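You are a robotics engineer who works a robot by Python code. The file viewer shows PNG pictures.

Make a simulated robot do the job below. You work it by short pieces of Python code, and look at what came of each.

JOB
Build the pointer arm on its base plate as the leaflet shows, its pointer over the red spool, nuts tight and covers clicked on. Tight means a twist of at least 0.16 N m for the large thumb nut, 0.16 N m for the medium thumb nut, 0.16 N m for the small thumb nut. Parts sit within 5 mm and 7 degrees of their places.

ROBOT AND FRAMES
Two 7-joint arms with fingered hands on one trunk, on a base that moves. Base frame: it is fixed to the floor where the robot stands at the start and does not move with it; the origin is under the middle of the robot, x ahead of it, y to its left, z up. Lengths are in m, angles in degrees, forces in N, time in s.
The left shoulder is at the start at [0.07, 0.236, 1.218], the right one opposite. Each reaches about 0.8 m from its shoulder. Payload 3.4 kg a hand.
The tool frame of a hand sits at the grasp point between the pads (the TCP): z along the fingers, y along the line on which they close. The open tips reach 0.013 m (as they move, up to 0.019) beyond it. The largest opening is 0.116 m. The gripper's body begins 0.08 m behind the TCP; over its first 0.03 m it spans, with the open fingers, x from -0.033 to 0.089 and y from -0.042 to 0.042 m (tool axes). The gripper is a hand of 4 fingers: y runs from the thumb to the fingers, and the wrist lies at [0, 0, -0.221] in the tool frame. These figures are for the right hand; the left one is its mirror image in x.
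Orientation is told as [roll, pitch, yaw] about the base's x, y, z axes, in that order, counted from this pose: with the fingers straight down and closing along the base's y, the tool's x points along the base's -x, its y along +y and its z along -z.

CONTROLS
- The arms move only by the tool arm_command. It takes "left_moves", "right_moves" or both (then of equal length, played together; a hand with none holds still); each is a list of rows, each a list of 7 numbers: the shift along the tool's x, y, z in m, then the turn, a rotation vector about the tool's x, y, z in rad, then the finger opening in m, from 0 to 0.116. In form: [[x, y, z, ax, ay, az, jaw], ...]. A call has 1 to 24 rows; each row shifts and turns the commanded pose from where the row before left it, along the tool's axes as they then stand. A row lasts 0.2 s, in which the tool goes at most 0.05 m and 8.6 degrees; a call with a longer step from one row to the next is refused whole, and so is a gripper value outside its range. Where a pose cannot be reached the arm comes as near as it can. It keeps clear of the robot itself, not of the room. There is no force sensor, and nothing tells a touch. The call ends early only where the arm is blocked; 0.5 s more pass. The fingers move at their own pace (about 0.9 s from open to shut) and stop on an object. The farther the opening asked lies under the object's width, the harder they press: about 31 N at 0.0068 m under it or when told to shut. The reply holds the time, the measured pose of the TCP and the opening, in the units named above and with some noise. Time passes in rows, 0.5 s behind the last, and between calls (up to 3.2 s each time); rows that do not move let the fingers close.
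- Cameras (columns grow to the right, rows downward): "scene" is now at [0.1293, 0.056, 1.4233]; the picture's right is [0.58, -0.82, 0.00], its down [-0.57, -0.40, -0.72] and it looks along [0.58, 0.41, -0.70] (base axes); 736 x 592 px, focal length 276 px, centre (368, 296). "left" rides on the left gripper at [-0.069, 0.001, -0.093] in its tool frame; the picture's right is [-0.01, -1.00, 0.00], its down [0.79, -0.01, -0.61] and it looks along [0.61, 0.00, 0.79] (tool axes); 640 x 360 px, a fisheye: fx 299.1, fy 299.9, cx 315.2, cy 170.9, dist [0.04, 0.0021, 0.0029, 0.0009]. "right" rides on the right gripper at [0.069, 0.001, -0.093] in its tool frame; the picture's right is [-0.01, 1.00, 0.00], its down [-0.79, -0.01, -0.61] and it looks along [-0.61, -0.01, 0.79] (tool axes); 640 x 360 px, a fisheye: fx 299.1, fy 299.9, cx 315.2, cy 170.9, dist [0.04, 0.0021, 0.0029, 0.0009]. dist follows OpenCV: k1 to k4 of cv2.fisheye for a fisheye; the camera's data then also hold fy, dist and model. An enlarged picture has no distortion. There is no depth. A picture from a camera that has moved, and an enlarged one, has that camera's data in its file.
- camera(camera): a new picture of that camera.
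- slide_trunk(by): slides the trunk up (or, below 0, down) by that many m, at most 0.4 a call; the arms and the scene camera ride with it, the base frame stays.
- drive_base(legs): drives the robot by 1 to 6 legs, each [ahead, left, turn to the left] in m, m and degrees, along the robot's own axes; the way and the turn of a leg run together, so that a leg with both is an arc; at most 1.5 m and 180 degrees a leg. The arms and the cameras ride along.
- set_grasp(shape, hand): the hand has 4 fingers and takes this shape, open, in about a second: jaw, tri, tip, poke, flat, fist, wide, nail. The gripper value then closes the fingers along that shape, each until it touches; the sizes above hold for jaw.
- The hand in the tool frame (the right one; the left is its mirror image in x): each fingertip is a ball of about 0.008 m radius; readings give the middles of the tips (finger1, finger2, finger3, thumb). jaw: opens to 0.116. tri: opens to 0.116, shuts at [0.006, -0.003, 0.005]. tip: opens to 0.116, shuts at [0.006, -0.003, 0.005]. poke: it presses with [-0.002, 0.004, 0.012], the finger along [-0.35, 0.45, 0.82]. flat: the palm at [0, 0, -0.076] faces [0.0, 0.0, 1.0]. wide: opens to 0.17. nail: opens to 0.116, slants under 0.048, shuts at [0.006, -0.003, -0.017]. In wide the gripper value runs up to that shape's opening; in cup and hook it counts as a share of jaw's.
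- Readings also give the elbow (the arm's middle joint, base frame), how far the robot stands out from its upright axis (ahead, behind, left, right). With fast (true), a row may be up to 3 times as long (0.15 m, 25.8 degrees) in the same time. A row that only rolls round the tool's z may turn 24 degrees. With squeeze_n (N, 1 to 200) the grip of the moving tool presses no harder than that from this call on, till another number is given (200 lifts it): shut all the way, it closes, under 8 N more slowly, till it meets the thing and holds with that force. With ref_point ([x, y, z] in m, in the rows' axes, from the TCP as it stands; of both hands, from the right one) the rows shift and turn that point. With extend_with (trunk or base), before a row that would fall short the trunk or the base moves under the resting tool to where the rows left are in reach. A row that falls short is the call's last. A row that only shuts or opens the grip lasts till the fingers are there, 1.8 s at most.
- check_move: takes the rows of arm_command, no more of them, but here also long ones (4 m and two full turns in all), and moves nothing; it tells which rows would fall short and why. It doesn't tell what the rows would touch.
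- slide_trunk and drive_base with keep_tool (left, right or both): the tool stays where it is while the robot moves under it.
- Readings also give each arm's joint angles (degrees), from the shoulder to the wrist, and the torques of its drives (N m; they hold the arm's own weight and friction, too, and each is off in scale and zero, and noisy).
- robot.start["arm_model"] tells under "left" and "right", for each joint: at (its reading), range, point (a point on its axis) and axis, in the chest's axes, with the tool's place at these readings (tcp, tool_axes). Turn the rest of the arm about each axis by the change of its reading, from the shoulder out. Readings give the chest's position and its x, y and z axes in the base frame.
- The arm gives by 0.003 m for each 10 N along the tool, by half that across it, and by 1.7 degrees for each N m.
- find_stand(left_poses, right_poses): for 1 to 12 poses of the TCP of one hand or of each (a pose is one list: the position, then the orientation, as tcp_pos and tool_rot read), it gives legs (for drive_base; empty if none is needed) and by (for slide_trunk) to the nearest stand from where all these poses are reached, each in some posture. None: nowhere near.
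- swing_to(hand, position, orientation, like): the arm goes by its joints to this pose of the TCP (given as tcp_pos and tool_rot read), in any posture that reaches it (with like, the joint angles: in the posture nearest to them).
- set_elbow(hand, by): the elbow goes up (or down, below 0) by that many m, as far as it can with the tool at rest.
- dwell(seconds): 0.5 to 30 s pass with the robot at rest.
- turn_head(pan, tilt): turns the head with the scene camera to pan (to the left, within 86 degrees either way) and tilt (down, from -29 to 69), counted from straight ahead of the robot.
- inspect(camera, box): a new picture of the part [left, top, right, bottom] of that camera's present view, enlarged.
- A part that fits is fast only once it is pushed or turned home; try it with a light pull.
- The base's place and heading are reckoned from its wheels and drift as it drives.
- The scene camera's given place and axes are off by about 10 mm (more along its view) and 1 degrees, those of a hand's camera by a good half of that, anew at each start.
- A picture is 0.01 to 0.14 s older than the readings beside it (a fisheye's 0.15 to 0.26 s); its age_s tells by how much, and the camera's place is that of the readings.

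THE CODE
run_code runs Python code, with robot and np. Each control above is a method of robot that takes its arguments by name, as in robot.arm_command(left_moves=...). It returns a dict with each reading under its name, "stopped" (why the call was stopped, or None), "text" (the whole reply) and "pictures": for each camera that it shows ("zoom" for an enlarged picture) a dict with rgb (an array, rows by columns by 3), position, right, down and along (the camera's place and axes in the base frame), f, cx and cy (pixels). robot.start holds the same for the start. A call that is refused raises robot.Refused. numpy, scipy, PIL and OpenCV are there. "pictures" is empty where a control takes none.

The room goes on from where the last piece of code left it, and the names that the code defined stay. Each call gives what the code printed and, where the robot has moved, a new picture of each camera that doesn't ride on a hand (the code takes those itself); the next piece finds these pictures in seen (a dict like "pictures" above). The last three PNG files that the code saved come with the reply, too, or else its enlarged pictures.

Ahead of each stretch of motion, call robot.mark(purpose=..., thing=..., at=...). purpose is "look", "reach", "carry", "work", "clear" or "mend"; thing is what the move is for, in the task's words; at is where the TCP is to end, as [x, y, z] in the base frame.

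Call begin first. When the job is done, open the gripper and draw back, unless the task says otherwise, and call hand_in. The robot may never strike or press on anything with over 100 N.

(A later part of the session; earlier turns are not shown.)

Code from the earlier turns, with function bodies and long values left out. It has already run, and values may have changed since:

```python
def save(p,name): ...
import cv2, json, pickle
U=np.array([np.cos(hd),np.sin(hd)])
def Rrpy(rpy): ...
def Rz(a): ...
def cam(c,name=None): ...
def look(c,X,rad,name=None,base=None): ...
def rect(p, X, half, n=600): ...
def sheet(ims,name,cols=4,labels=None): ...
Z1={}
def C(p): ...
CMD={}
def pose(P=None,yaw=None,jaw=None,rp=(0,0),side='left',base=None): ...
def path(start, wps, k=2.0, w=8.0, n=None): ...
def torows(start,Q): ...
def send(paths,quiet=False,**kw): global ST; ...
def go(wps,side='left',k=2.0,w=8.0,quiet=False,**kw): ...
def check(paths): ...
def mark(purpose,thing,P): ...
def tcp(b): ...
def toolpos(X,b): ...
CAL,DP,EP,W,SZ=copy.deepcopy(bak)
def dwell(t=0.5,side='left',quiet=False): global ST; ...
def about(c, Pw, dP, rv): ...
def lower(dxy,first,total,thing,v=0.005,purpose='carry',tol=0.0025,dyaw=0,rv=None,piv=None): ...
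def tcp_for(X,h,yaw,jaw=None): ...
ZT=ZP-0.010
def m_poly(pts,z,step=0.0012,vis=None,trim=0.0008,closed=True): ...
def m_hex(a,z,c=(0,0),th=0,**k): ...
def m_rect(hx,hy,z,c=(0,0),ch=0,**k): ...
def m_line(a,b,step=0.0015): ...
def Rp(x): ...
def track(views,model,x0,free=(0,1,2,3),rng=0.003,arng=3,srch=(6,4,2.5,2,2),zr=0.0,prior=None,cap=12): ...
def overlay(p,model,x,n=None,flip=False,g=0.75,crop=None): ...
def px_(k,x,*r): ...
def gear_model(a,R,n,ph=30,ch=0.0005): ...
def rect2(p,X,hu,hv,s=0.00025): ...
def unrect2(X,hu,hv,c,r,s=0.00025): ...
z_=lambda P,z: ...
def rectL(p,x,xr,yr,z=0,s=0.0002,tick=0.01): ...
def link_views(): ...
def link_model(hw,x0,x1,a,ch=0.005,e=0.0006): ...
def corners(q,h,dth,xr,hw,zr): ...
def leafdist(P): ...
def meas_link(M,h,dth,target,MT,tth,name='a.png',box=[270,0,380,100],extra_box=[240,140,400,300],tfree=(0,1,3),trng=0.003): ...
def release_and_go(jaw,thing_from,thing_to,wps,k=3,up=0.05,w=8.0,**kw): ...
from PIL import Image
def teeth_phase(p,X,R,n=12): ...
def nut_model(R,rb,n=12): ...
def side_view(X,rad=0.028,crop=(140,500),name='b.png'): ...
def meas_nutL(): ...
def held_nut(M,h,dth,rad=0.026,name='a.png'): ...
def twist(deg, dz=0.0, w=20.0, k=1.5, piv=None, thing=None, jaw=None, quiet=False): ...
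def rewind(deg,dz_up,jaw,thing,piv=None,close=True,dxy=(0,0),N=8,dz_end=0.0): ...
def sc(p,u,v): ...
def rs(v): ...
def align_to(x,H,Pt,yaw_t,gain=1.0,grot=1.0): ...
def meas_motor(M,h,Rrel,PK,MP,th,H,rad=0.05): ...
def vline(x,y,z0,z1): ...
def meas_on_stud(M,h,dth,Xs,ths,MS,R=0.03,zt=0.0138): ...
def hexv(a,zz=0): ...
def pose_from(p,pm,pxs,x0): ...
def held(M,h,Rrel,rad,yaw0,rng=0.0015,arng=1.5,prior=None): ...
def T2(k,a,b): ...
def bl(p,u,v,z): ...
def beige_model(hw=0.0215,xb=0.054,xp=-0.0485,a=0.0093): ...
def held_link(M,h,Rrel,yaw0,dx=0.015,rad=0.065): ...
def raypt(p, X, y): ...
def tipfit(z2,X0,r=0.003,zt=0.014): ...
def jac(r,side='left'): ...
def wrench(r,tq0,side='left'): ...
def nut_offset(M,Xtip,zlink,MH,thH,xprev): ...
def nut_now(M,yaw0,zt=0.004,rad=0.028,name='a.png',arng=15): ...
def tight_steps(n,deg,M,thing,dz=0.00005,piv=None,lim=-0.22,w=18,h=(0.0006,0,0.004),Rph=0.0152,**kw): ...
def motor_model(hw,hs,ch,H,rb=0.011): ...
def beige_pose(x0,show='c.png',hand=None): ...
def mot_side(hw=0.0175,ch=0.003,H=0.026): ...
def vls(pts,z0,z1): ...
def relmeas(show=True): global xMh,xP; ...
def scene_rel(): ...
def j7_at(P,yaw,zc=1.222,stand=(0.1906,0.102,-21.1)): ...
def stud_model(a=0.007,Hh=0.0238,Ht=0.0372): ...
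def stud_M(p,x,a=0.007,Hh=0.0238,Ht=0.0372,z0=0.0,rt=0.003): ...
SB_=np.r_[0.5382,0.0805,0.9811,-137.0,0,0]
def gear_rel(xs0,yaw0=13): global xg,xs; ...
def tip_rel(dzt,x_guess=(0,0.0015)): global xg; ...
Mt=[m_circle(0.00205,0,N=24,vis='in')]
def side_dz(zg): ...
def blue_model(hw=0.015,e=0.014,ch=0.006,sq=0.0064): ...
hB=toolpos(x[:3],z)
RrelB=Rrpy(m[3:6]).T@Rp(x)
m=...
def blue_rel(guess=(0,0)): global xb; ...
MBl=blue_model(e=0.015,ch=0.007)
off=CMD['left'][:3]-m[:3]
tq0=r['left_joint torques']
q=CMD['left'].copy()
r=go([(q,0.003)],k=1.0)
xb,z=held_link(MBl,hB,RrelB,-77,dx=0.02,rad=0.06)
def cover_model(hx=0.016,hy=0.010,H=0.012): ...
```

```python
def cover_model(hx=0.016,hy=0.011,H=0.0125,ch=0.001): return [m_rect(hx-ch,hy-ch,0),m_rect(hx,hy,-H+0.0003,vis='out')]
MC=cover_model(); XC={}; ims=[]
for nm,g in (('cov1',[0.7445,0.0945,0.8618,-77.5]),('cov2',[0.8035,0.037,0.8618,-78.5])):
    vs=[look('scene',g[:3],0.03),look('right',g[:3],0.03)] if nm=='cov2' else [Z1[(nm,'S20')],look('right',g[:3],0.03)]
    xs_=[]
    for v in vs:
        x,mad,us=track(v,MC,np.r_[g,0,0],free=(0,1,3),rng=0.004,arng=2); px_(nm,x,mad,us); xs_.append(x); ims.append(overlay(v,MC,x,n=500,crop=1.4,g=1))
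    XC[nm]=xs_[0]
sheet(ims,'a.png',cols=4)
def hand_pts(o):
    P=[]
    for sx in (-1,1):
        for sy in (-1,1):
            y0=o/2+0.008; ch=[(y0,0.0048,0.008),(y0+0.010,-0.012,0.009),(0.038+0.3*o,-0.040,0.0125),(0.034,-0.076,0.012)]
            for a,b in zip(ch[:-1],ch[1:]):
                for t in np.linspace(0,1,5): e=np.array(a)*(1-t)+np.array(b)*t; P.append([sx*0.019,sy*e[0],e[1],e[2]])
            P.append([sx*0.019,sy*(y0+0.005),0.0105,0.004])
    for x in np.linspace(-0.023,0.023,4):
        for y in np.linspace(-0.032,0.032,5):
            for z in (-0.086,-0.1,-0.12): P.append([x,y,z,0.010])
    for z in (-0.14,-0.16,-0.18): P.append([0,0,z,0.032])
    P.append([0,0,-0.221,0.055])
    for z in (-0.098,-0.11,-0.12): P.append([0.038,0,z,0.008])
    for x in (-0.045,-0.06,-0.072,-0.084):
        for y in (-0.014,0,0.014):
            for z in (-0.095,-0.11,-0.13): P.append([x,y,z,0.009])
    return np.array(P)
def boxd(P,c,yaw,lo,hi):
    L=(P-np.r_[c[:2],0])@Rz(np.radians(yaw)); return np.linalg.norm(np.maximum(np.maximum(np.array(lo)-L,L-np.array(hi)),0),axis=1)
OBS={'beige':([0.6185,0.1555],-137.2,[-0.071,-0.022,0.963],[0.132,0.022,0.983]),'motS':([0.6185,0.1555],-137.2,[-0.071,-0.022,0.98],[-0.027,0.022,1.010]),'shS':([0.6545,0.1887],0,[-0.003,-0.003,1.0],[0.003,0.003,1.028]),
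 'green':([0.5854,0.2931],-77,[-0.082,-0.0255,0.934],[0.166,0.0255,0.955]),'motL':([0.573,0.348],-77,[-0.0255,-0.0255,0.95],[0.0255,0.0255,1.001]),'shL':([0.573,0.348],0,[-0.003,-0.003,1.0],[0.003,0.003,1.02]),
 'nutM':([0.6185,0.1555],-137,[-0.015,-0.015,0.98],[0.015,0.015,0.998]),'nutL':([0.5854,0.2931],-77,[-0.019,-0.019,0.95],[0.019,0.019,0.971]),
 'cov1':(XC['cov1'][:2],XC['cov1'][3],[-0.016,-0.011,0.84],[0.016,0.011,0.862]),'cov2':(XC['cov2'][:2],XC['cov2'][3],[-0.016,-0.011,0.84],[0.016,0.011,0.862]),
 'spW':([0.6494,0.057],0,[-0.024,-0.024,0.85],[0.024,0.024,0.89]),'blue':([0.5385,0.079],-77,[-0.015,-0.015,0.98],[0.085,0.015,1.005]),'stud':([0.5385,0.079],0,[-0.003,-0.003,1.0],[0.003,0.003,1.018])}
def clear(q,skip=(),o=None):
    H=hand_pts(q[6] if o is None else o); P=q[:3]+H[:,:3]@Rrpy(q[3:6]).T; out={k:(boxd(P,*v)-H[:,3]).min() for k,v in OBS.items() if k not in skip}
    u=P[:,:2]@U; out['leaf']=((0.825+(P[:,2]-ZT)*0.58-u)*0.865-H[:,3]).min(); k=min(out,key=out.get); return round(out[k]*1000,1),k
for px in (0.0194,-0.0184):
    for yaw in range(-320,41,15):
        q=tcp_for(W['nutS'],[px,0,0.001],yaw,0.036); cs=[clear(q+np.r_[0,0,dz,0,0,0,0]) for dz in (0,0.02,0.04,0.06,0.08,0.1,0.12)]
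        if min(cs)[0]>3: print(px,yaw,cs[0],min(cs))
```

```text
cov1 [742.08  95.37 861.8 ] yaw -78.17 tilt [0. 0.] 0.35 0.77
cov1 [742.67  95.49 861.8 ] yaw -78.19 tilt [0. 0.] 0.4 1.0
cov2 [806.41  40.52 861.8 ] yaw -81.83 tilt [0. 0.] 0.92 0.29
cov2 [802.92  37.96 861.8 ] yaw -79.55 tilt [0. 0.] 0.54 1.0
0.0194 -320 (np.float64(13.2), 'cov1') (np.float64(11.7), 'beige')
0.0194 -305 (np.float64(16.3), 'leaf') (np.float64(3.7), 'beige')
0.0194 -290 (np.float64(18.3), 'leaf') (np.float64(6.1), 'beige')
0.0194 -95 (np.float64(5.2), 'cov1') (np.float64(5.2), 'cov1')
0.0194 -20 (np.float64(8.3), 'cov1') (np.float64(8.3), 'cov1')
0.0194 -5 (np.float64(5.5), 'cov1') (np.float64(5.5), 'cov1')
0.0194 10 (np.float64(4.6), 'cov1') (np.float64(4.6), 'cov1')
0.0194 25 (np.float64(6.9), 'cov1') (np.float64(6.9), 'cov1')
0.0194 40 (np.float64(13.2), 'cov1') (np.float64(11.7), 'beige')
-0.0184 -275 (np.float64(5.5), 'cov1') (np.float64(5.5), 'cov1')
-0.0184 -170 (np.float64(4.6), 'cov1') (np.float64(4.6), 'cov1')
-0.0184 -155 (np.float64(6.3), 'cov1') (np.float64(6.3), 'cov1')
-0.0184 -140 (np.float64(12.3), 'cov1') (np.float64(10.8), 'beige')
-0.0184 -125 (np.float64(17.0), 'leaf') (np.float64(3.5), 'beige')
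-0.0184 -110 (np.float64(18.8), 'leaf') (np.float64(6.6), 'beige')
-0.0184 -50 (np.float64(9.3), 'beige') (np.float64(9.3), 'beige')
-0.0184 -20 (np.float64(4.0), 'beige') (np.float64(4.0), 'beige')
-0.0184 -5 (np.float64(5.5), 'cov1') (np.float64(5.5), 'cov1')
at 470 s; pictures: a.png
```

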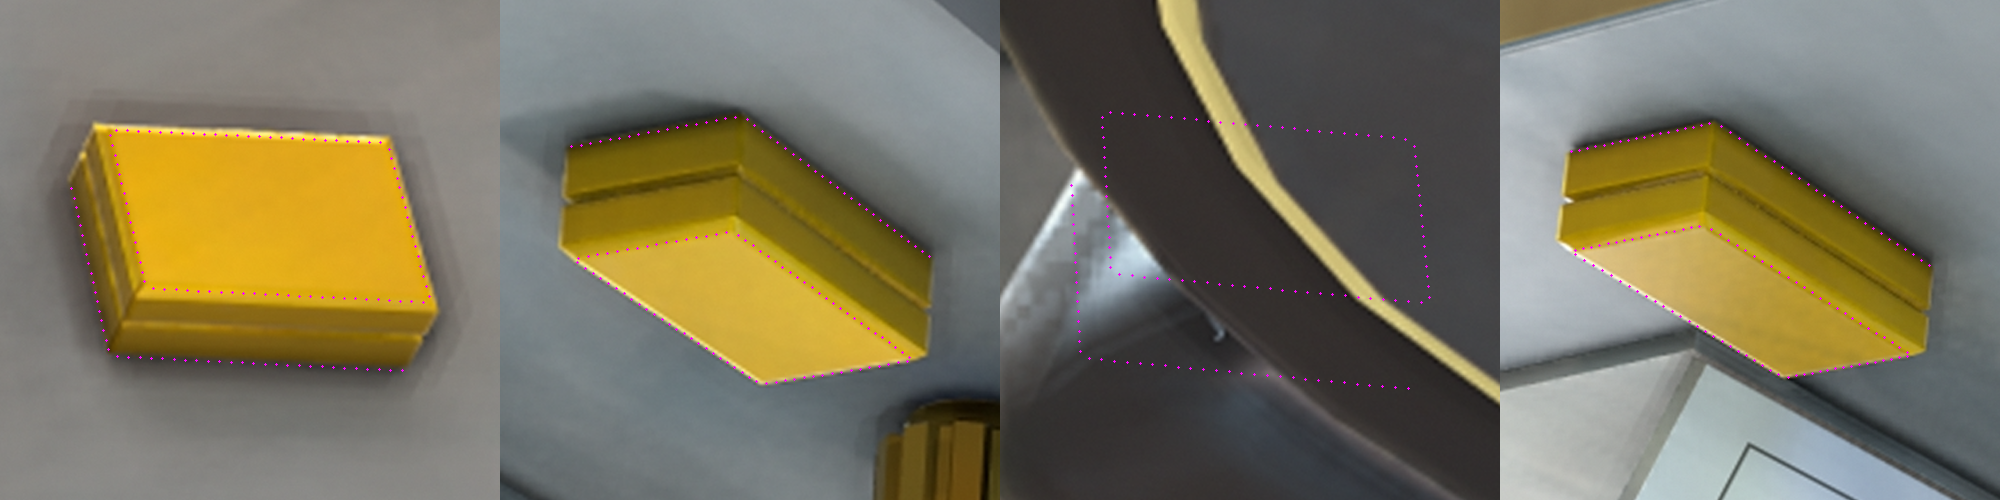

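```python
XC['cov1']=np.r_[0.7424,0.0954,0.8618,-78.2,0,0]; XC['cov2']=np.r_[0.8029,0.038,0.8618,-79.5,0,0]
OBS['cov2']=(XC['cov2'][:2],XC['cov2'][3],)+OBS['cov2'][2:]
MNS=nut_model(0.013,0.0038)
sv=look('right',W['nutS'],0.025); zn=look('scene',W['nutS'],0.025)
for v in (sv,zn):
    x,mad,us=track(v,MNS[:1],np.r_[W['nutS'],0],free=(0,1),rng=0.003,arng=0); px_('nut',x,mad,us)
hN=np.array([-0.0184,0.0001,0.001])
qg=tcp_for(W['nutS'],hN,-137,0.036); qh=qg.copy(); qh[2]+=0.026; qh[:2]+=[0.002,-0.002]
c=CMD['left'].copy(); op=c.copy(); op[6]=0.038
w1=pose(c[:3]+[0,0,0.04],c[5],0.038); w2=pose([0.70,0.10,1.055],-170,0.036); w3=pose([0.766,0.152,1.0],-138,0.036); w4=qh.copy(); w4[:3]+=[0.006,-0.007,0.035]
wps=[(w1,0.02),(w2,0.04),(w3,0.035),(w4,0.03),(qh,0.02)]
P=path(op,wps,3,14); print(len(P),[clear(q) for q in P[2:]])
n=len(P); r=robot.check_move(left_moves=torows(c,np.vstack([P,qg]))); print(r['text'])
```

```text
nut [740.52 151.86 865.28] yaw 0.00 tilt [0. 0.] 0.17 0.79
nut [741.85 152.26 865.28] yaw 0.00 tilt [0. 0.] 0.31 0.92
19 [(np.float64(10.7), 'blue'), (np.float64(12.3), 'stud'), (np.float64(16.8), 'stud'), (np.float64(28.1), 'blue'), (np.float64(41.8), 'nutM'), (np.float64(45.2), 'motS'), (np.float64(41.7), 'motS'), (np.float64(39.7), 'motS'), (np.float64(38.9), 'motS'), (np.float64(35.5), 'motS'), (np.float64(27.3), 'motS'), (np.float64(20.3), 'motS'), (np.float64(18.7), 'motS'), (np.float64(15.7), 'beige'), (np.float64(17.5), 'beige'), (np.float64(18.8), 'beige'), (np.float64(19.3), 'beige')]
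every row is in reach
left fingertips at the last pose, as now bent (base frame): [[0.751, 0.133, 0.864], [0.779, 0.158, 0.864], [0.752, 0.188, 0.864], [0.725, 0.161, 0.864]]
at 470 s; pictures: scene, 1641_zoom.png, 1643_zoom.png
```

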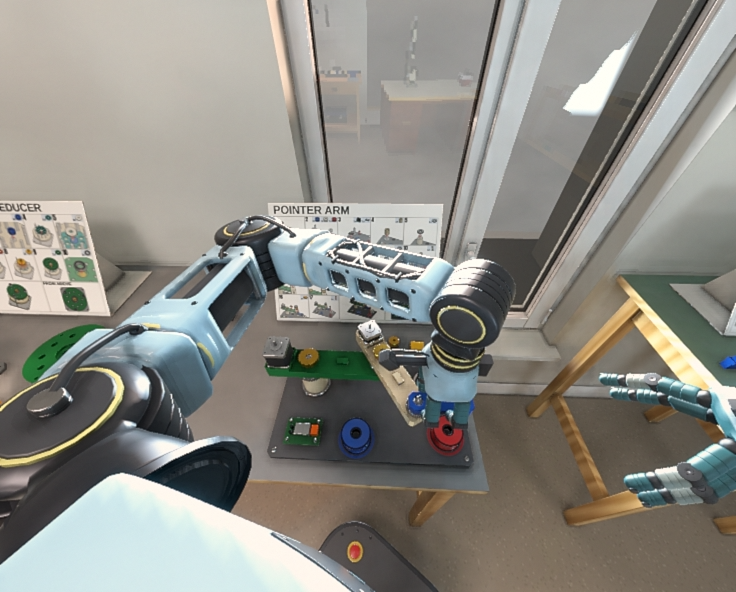

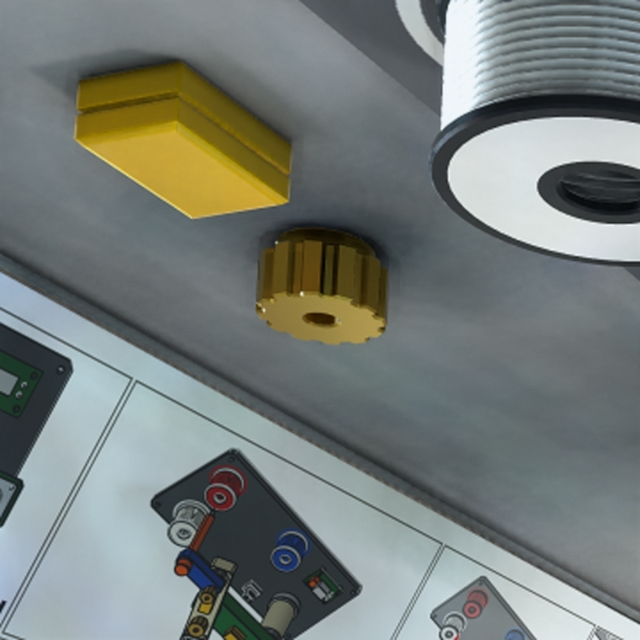

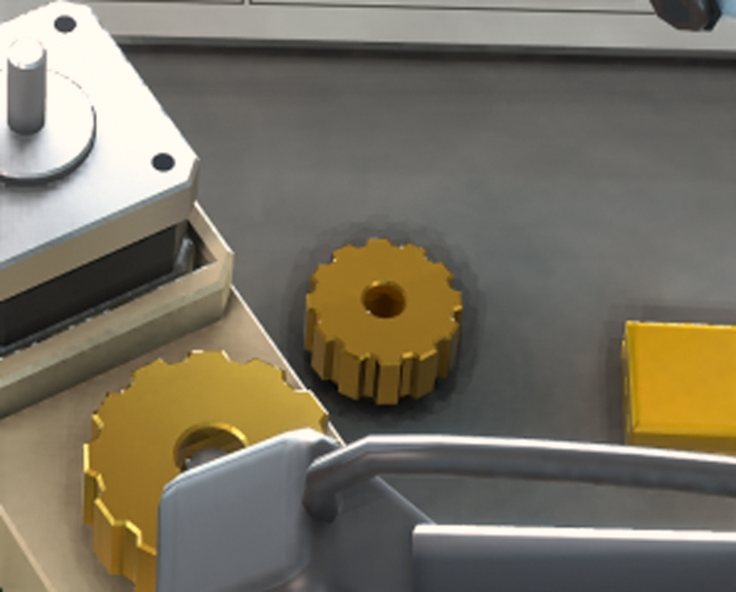

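```python
W['nutS']=np.array([0.741,0.1523,0.8652])
r=release_and_go(0.038,'blue link','small thumb nut',wps,k=3,w=14)
r=dwell(0.5); tq0=r['left_joint torques']
p=cam('left','a.png'); m=tcp(p); print('off',np.round((CMD['left']-m)[:3]*1000,1))
z=look('left',W['nutS'],0.025)
b,mad,us=track(z,MNS[:1],np.r_[W['nutS'],0],free=(0,1),rng=0.004,arng=0); ph=teeth_phase(z,b[:3],0.0122)
xn,mad,us=track(z,MNS,np.r_[b[:3],ph],free=(0,1,2,3),rng=0,arng=0,prior=[0.003,0.003,0.001,2,1,1]); px_('nut',xn,mad,us); print('in tool',toolpos(xn[:3],z)*1000,'phase in tool %.1f'%((ph-m[5]+15)%30-15))
Image.fromarray(overlay(z,MNS,xn)).save('b.png'); print(r['left_fingertips'])
s=side_view(SB_[:3]+[0.005,0,0.02],0.035,(60,580),'c.png')
```

```text
t 476.1 left at [756.6 163.7 893.4] [   0.1   -0.2 -137.4] err [ 0.7 -0.6  1.1] [ 0.1  -0.2  -0.44] open 35.4 q [ 70  51 -82  92  78 -83  14] tq [11.23, 2.73, 5.85, 1.29, -0.05, 0.0, -0.01] chest z 1.2191
dwell t 476.6 err [ 0.7 -0.6  1.1] [ 0.2  -0.2  -0.44] open 35.4 tq [11.99, 2.05, 5.58, 1.05, -0.01, -0.03, -0.05] chest [0.1916, 0.0996, 1.2191]
off [-0.8  1.8 -1.5]
nut [743.25 151.04 864.99] yaw -13.66 tilt [0. 0.] 0.68 0.98
in tool [-17.5512  -0.7878  28.8591] phase in tool 3.8
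[[-0.0197, 0.0257, 0.004], [0.0191, 0.0268, 0.004], [0.0186, -0.0263, 0.0056], [-0.0197, -0.026, 0.0049]]
at 477 s; pictures: scene, a.png, b.png, c.png
```

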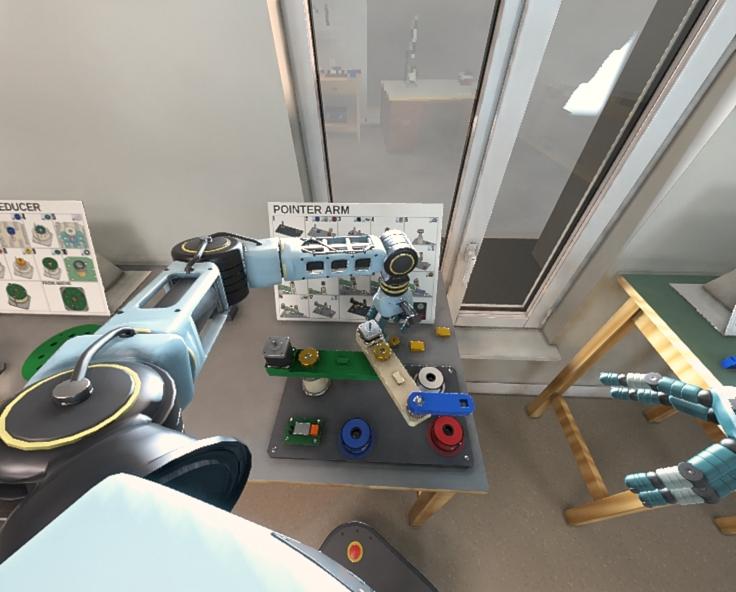

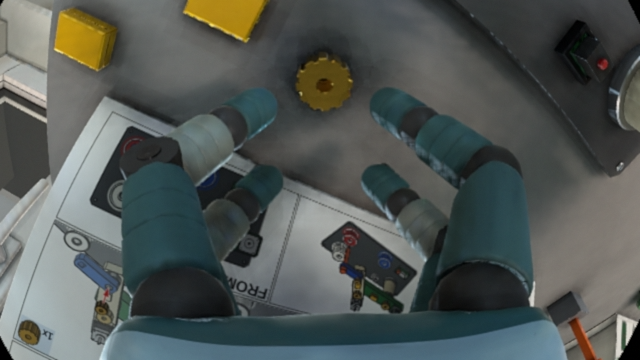

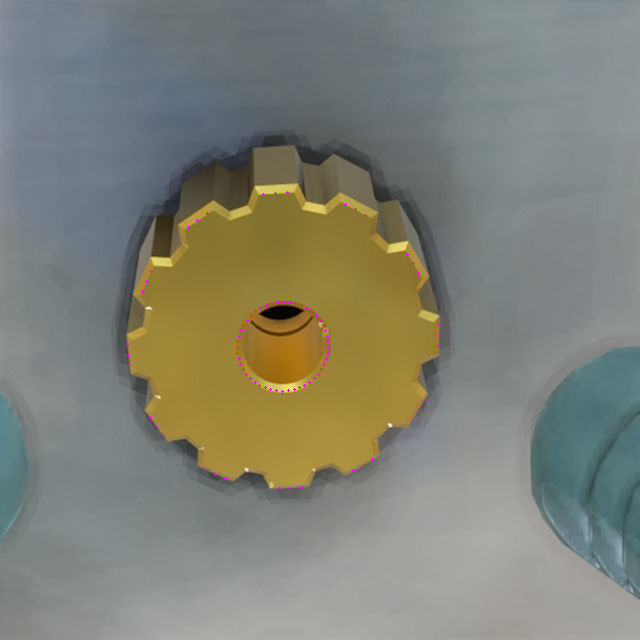

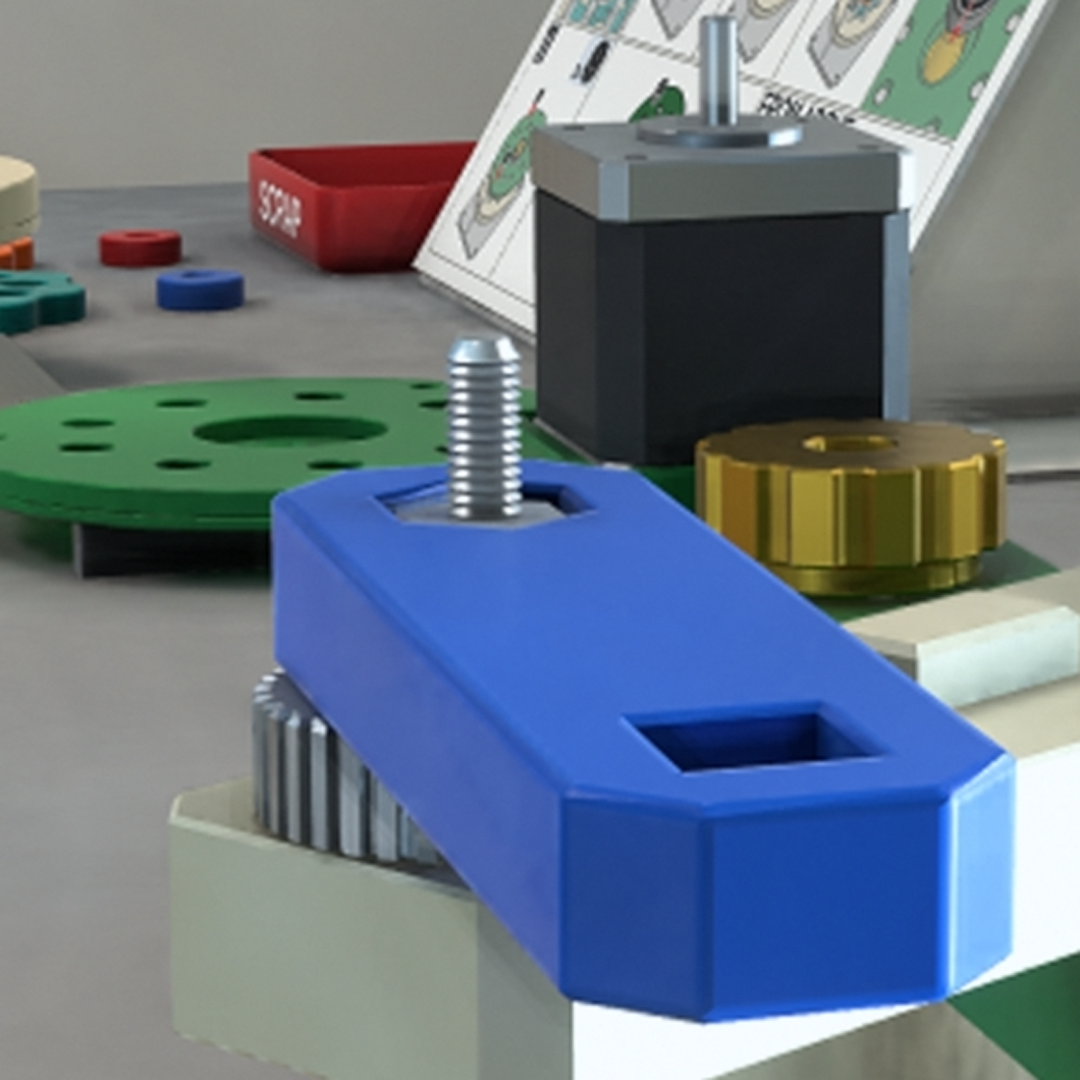

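```python
h=toolpos(xn[:3],z); d=Rrpy(m[3:6])@(h-np.array([-0.0186,0.0001,0.0006])); q=CMD['left'].copy(); q[:3]+=d; q[5]+=3.0; q=about(np.r_[q[:5],CMD['left'][5],q[6]],q[:3]+Rrpy(CMD['left'][3:6])@[-0.0186,0,0],np.zeros(3),[0,0,3.0]); q1=q.copy(); q1[2]+=0.010
mark('reach','small thumb nut',q)
r=go([(q1,0.010),(q,0.007)],k=1.5); r=dwell(0.5)
def small_nut(X,rad=0.022,name='b.png',zs=0.001):
    m=tcp(cam('left')); z=look('left',X,rad)
    b,mad,us=track(z,MNS[:1],np.r_[X,0],free=(0,1),rng=0.003,arng=0); ph=teeth_phase(z,b[:3],0.0122)
    xn,mad,us=track(z,MNS,np.r_[b[:3],ph],free=(0,1,2,3),rng=0,arng=0,prior=[0.003,0.003,zs,2,1,1]); px_('nut',xn,mad,us); print('in tool',toolpos(xn[:3],z)*1000,'phase in tool %.1f'%((xn[3]-m[5]+15)%30-15))
    if name: Image.fromarray(overlay(z,MNS,xn)).save(name)
    return xn,z,m
xn,z,m=small_nut(xn[:3]); print(r['left_fingertips'])
```

```text
t 478.0 left at [755.5 162.3 867. ] [  -0.1   -0.3 -134.3] err [ 0.1 -3.8  3. ] [-0.1  -0.3  -0.34] open 35.4 q [ 67  50 -82  89  76 -80  16] tq [11.09, 1.83, 5.61, 1.15, -0.04, 0.04, -0.13] chest z 1.2191
dwell t 478.5 err [ 0.1 -3.8  2.8] [-0.1  -0.3  -0.34] open 35.4 tq [11.65, 2.67, 5.47, 1.53, 0.04, -0.02, -0.07] chest [0.1916, 0.0996, 1.2191]
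nut [742.64 151.37 865.37] yaw -13.75 tilt [0. 0.] 0.93 0.95
in tool [-17.2087  -1.7053   1.1346] phase in tool 0.7
[[-0.0197, 0.0257, 0.004], [0.0191, 0.0268, 0.004], [0.0186, -0.0263, 0.0056], [-0.0197, -0.026, 0.0049]]
at 478 s; pictures: scene, b.png
```

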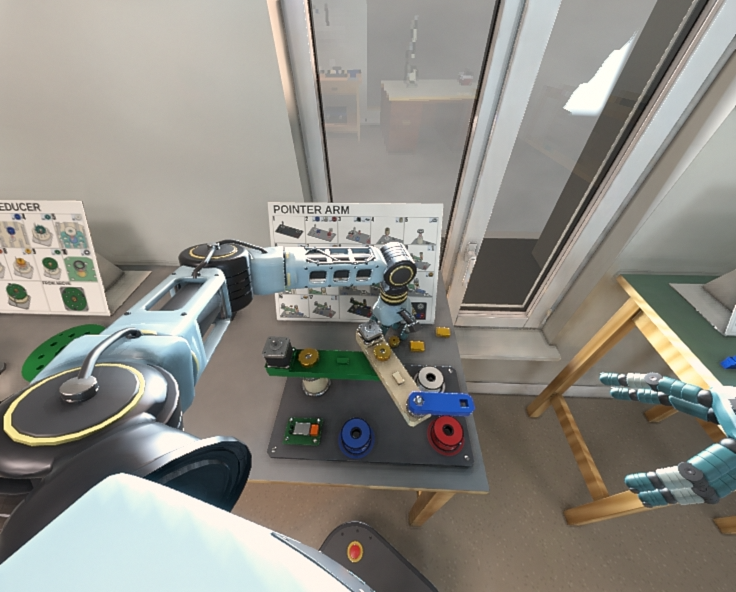

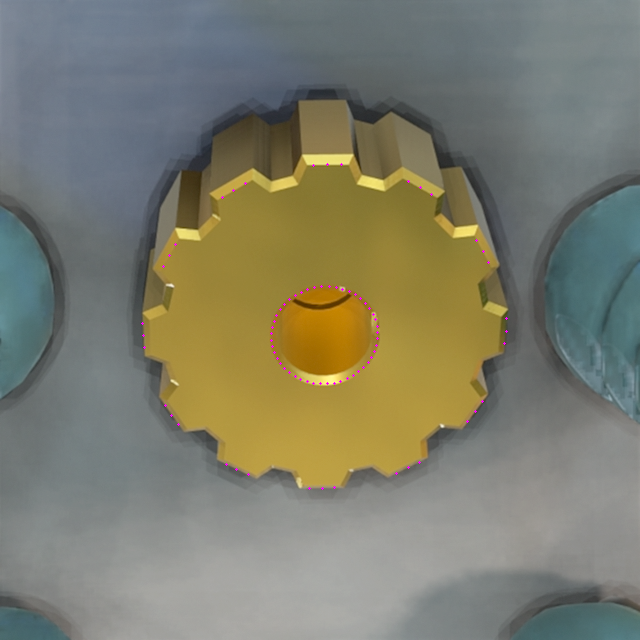

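```python
q=CMD['left'].copy(); q[:3]+=Rrpy(q[3:6])@np.array([0.001,-0.0013,0.0003]); q1=q.copy(); q1[6]=0.032; q2=q.copy(); q2[6]=0.0205
r=send({'left':np.array([q1,q1,q2])},squeeze_n=12); print(wrench(r,tq0),r['left_fingertips'])
xn,z,m=small_nut(xn[:3]); hN=toolpos(xn[:3],z)
s=look('right',SB_[:3]+[0,0,0.03],0.022); zs=look('scene',SB_[:3]+[0.005,-0.03,0.024],0.06)
xb2,mad,us=track(zs,MBl,np.r_[0.5385,0.079,1.004,-77,3,0],free=(0,1,3,4),rng=0.003,arng=1.5,prior=[0.003,0.003,0.001,2,1,1]); px_('blue',xb2,mad,us)
t,mad,us=track(s,Mt,np.r_[0.539,0.080,1.0165,0,0,0],free=(0,2),rng=0,arng=0,srch=(8,6,4,2.5,2)); px_('tip side',t,mad,us)
sheet([overlay(zs,MBl,xb2),overlay(s,Mt,t,flip=True)],'a.png',cols=2)
```

```text
t 480.1 left at [754.2 166.5 866.4] [  -0.1   -0.3 -134.3] err [-1.  -1.3  2.7] [-0.1  -0.3  -0.34] open 21.9 q [ 67  50 -82  90  76 -80  16] tq [11.88, 2.3, 5.68, 0.86, 0.0, -0.04, -0.08] chest z 1.2191
[-0.14 -0.22 -0.01  0.03 -0.03  0.02] [[-0.0196, 0.018, 0.0032], [0.0193, 0.0069, 0.0006], [0.0192, -0.0061, -0.0006], [-0.0191, -0.0183, 0.0044]]
nut [742.72 152.88 866.81] yaw -13.58 tilt [0. 0.] 0.55 0.88
in tool [-18.1917  -0.1191  -0.7637] phase in tool 0.8
blue [ 538.79   78.66 1004.  ] yaw -76.38 tilt [2.72 0.  ] 0.5 0.98
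tip side [ 538.82   80.   1016.37] yaw 0.00 tilt [0. 0.] 2.22 0.92
at 480 s; pictures: scene, b.png, a.png
```

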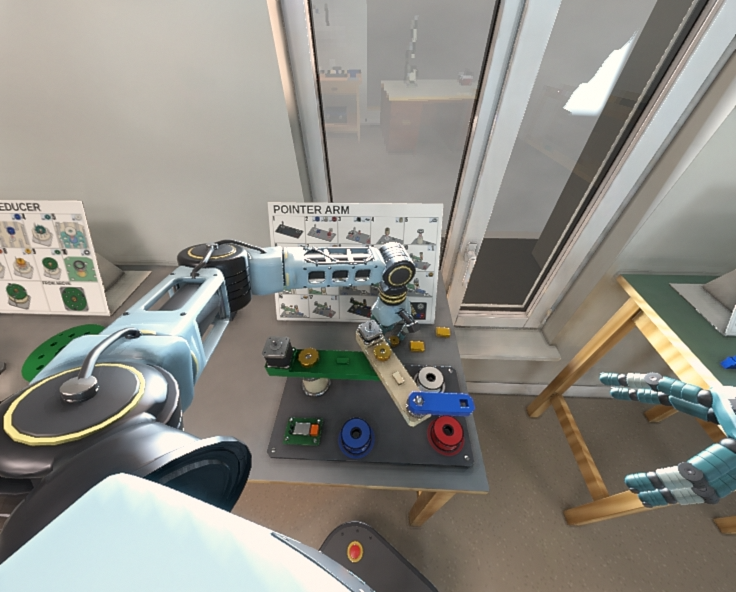

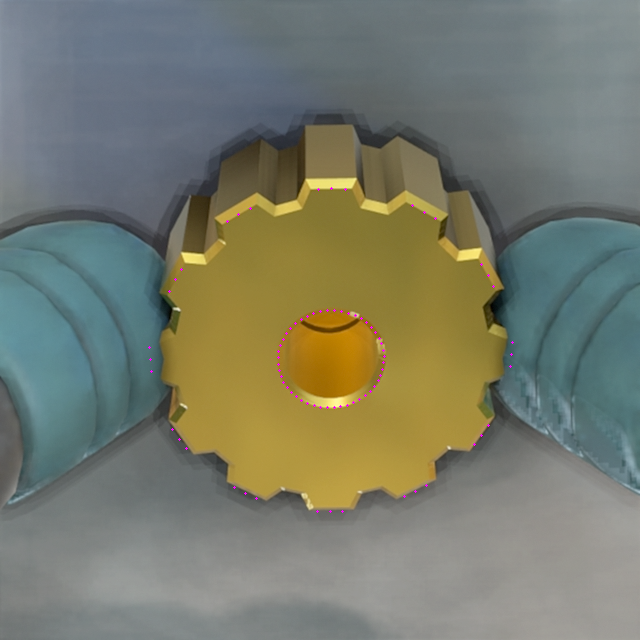

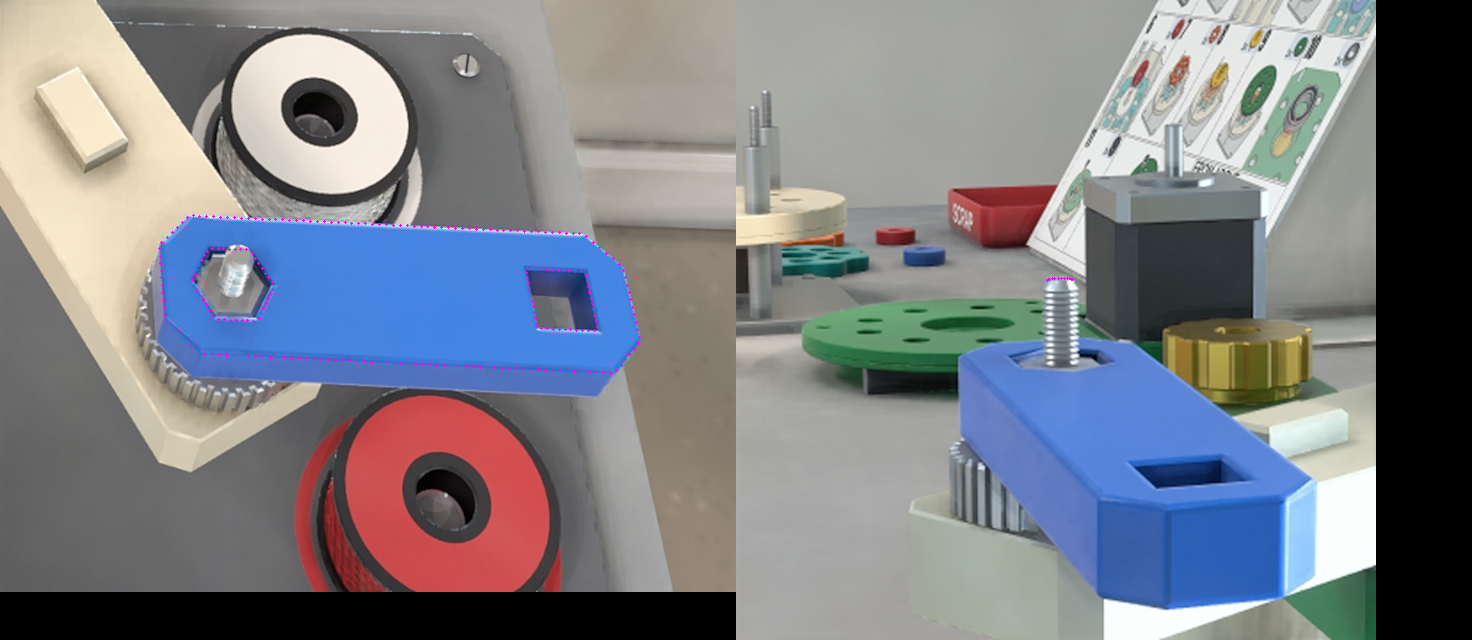

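```python
W['btip']=np.array([0.5388,0.0783,1.0165])
qh=tcp_for(W['btip']+[0,0,0.004+0.0158],hN,-40)
c=CMD['left'].copy()
w1=pose(c[:3]+[0.002,-0.002,0.02],c[5]); w2=pose([0.764,0.152,0.96],c[5]); w3=pose([0.745,0.125,1.045],-122); w4=pose([0.60,0.085,1.065],-65); w5=qh.copy(); w5[2]+=0.018
wps=[(w1,0.01),(w2,0.03),(w3,0.035),(w4,0.04),(w5,0.03),(qh,0.012)]
P=path(c,wps,3,12); print(len(P),min([clear(q,o=0.02) for q in P[:-4]])); check({'left':P})
tw=CMD['left'].copy()
if len(P)<=24:
    mark('carry','small thumb nut',qh); r=send({'left':P},fast=True); r=dwell(0.5); tq0=r['left_joint torques']; print(r['left_fingertips'])
    m=tcp(cam('left')); print('off',np.round((CMD['left']-m)[:3]*1000,1))
    xn,z,m=small_nut(m[:3]+Rrpy(m[3:6])@hN,rad=0.03)
    s=side_view(W['btip']+[0,0,0.004],0.03,(100,540),'c.png')
    zs=look('scene',W['btip']+[0,0,0.004],0.03,'a.png')
```

```text
19 (np.float64(18.7), 'leaf')
check 19 rows: every row is in reach
left fingertips at the last pose, as now bent (base frame): [[0.547, 0.089, 1.034], [0.512, 0.106, 1.038], [0.503, 0.096, 1.038], [0.524, 0.062, 1.034]]
t 484.5 left at [ 524.7   90.2 1036.2] [ -0.2  -0.4 -40.3] err [-0.2  0.1  0.7] [-0.2  -0.4  -0.34] open 19.7 q [  83   44  -75  135   94 -100  161] tq [8.68, 0.41, 4.85, 0.17, -0.06, -0.03, -0.11] chest z 1.2179
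dwell t 485.0 err [-0.1  0.1  0.8] [-0.1  -0.5  -0.24] open 20.8 tq [9.32, 0.75, 4.74, -0.35, -0.07, -0.02, -0.08] chest [0.1928, 0.0987, 1.2179]
[[-0.0193, 0.0189, 0.0048], [0.0192, 0.0127, 0.002], [0.0189, -0.0113, 0.0019], [-0.0195, -0.019, 0.0042]]
off [ 0.3  0.4 -0.9]
nut [ 538.77   77.64 1035.9 ] yaw -5.71 tilt [0. 0.] 0.45 0.85
in tool [-18.5573  -0.0504   0.7132] phase in tool 4.6
at 485 s; pictures: scene, b.png, c.png, a.png
```

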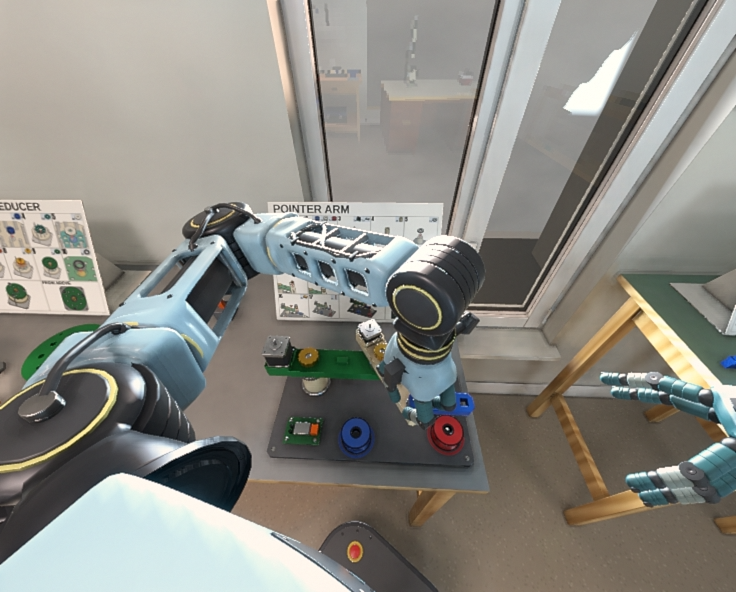

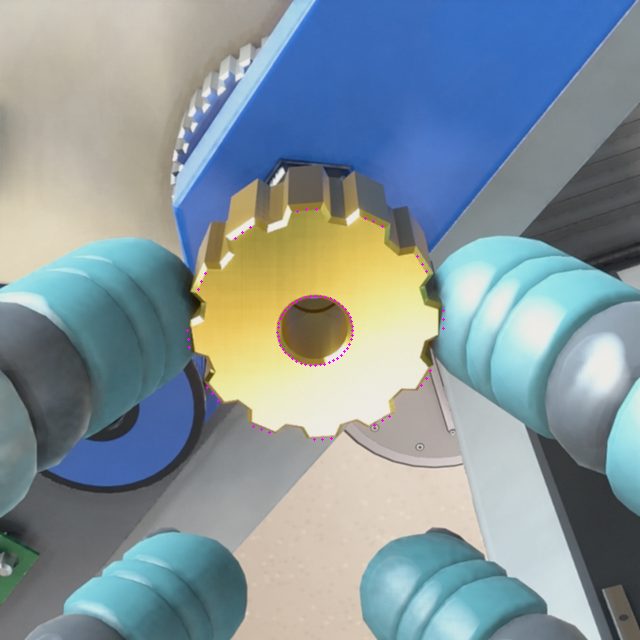

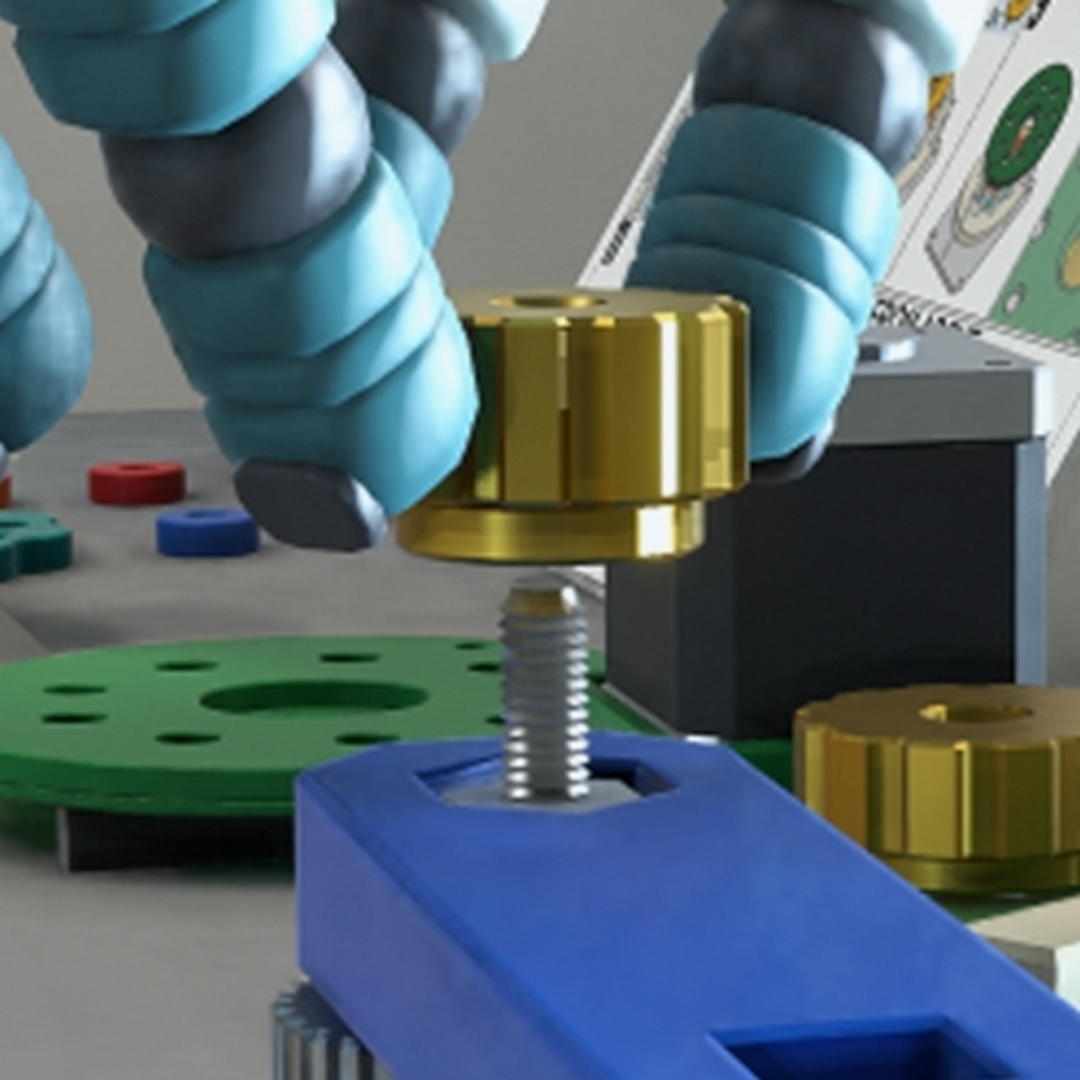

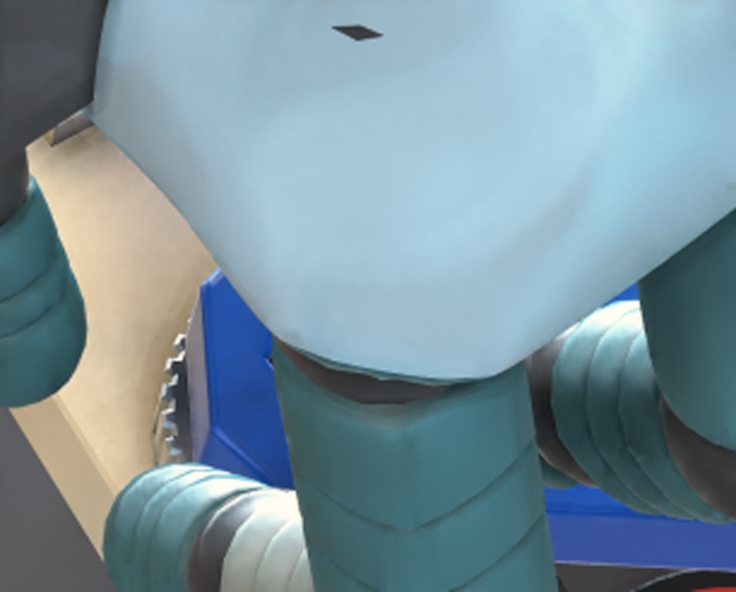

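```python
def blue_vis():
    return [m_line([-0.006,0.015,-0.0004],[0.05,0.015,-0.0004]),m_line([0.004,-0.015,-0.0004],[0.05,-0.015,-0.0004]),m_line([-0.008,0.015,-0.0004],[-0.014,0.009,-0.0004],0.0008),m_poly([(0.0044,0.0077),(0.0089,0),(0.0044,-0.0077)],0,closed=False,step=0.0008),m_line([0.0,0.015,-0.0138],[0.05,0.015,-0.0138]),m_rect(0.0064,0.0064,0,c=(0.07,0))]
z=look('left',xn[:3]+[0.005,-0.012,-0.02],0.045)
dzl=0.0158+0.0023+0.0127
x1=xb2.copy(); x1[2]=xn[2]-dzl
xl,mad,us=track(z,blue_vis(),x1,free=(0,1,3),rng=0.003,arng=1,prior=[0.003,0.003,0.001,0.7,1,1]); px_('blue hand',xl,mad,us); print('hole-nut',(xl-xn)[:3]*1000)
Image.fromarray(cv2.resize(overlay(z,blue_vis(),xl,g=1),None,fx=1.5,fy=1.5,interpolation=cv2.INTER_CUBIC)).save('a.png')
zs=look('scene',SB_[:3]+[0.005,-0.03,0.024],0.06); save(zs,'b.png')
x,z=held(MNS,np.array([-0.0185,0,0.0005]),Rrpy(m[3:6]).T@Rp(xn),0.022,xn[3],prior=[0.003,0.003,0.002,2,4,4])
```

```text
blue hand [ 538.59   77.83 1005.1 ] yaw -76.23 tilt [2.72 0.  ] 0.57 0.47
hole-nut [ -0.1748   0.1892 -30.8   ]
held [ 538.81   77.62 1036.08] yaw -5.71 tilt [-1.19 -0.45] 0.56 0.9
in tool [-18.6031  -0.0385   0.5358] 34.64926033951401
at 485 s; pictures: a.png, b.png
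```

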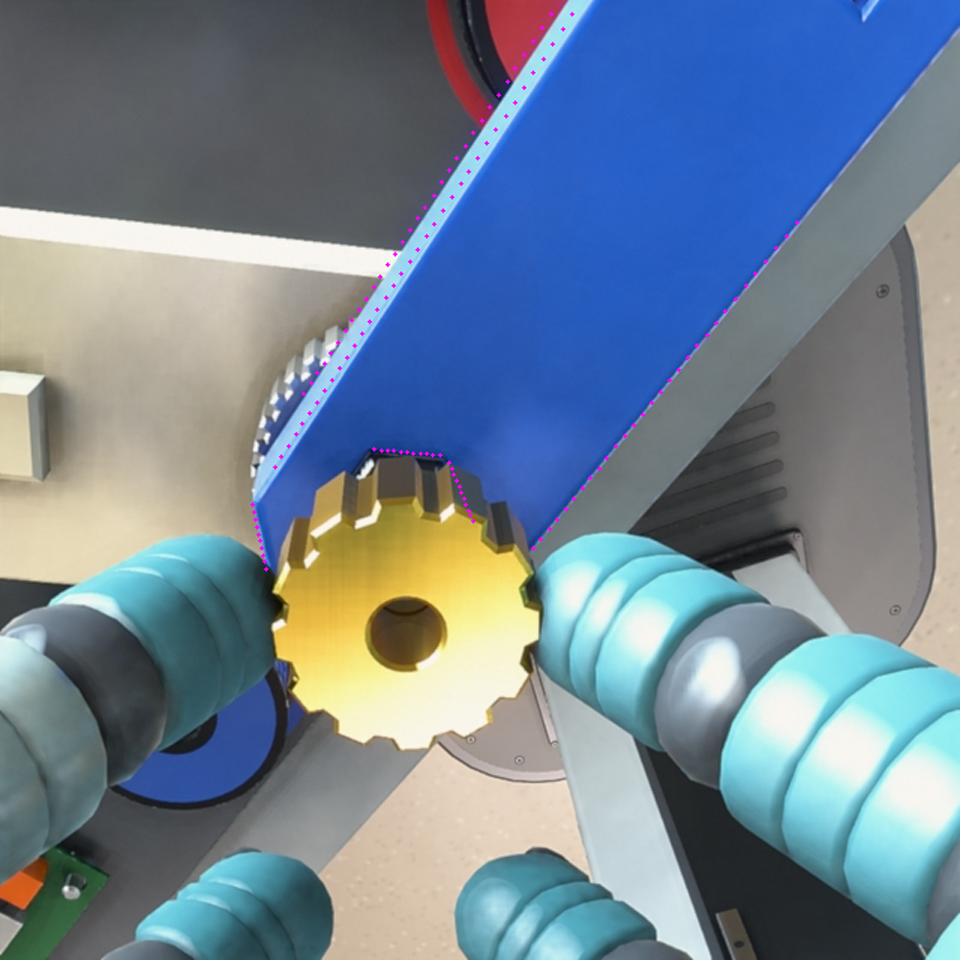

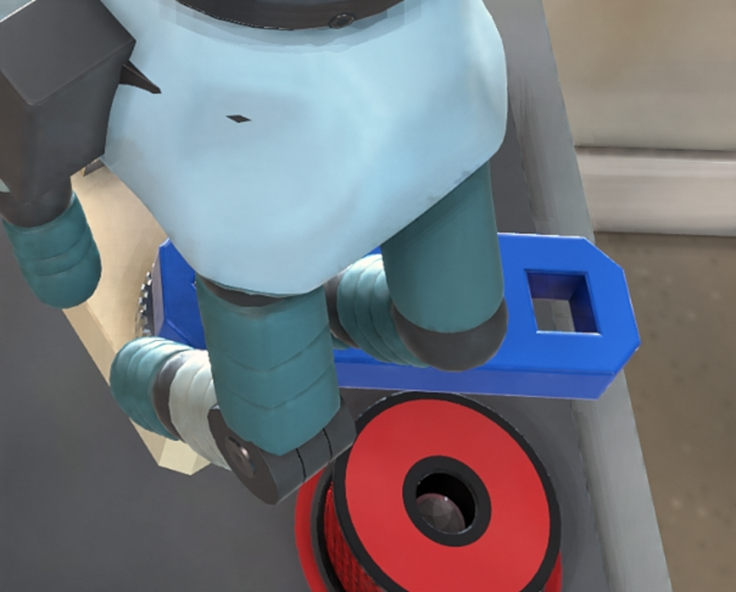

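```python
ok=lower(np.array([-0.0005,0.0006]),0.0065,0.0065,'small thumb nut',v=0.003)
r=dwell(0.5); print(wrench(r,tq0),r['left_fingertips'])
m=tcp(cam('left')); x,z=held(MNS,np.array([-0.0185,0,0.0005]),Rrpy(m[3:6]).T@Rp(xn),0.022,xn[3],prior=[0.003,0.003,0.002,2,4,4]); Image.fromarray(overlay(z,MNS,x)).save('b.png')
s=side_view(W['btip']+[0,0,0.0],0.03,(100,540),'c.png')
```

```text
t 486.5 left at [ 523.8   90.1 1030.1] [ -0.1  -0.5 -40.2] err [-0.6 -0.5  1.1] [-0.1  -0.5  -0.24] open 21.1 q [  82   45  -75  136   92 -100  161] tq [9.46, 0.58, 4.77, -0.13, -0.05, -0.05, -0.07] chest z 1.2179
dwell t 487.0 err [-0.5 -0.5  1.1] [-0.1  -0.5  -0.24] open 19.4 tq [9.31, 0.58, 4.91, -0.07, -0.04, -0.03, -0.05] chest [0.1928, 0.0987, 1.2179]
[ 0.43 -0.15 -0.62  0.01  0.04 -0.03] [[-0.0193, 0.0189, 0.0048], [0.0185, 0.0122, 0.0032], [0.0188, -0.0113, 0.002], [-0.0194, -0.0193, 0.0047]]
held [ 538.64   78.49 1031.68] yaw -5.71 tilt [-1.32 -1.39] 0.48 0.9
in tool [-18.7123  -0.2031   0.103 ] 34.64466927158496
at 487 s; pictures: scene, b.png, c.png
```

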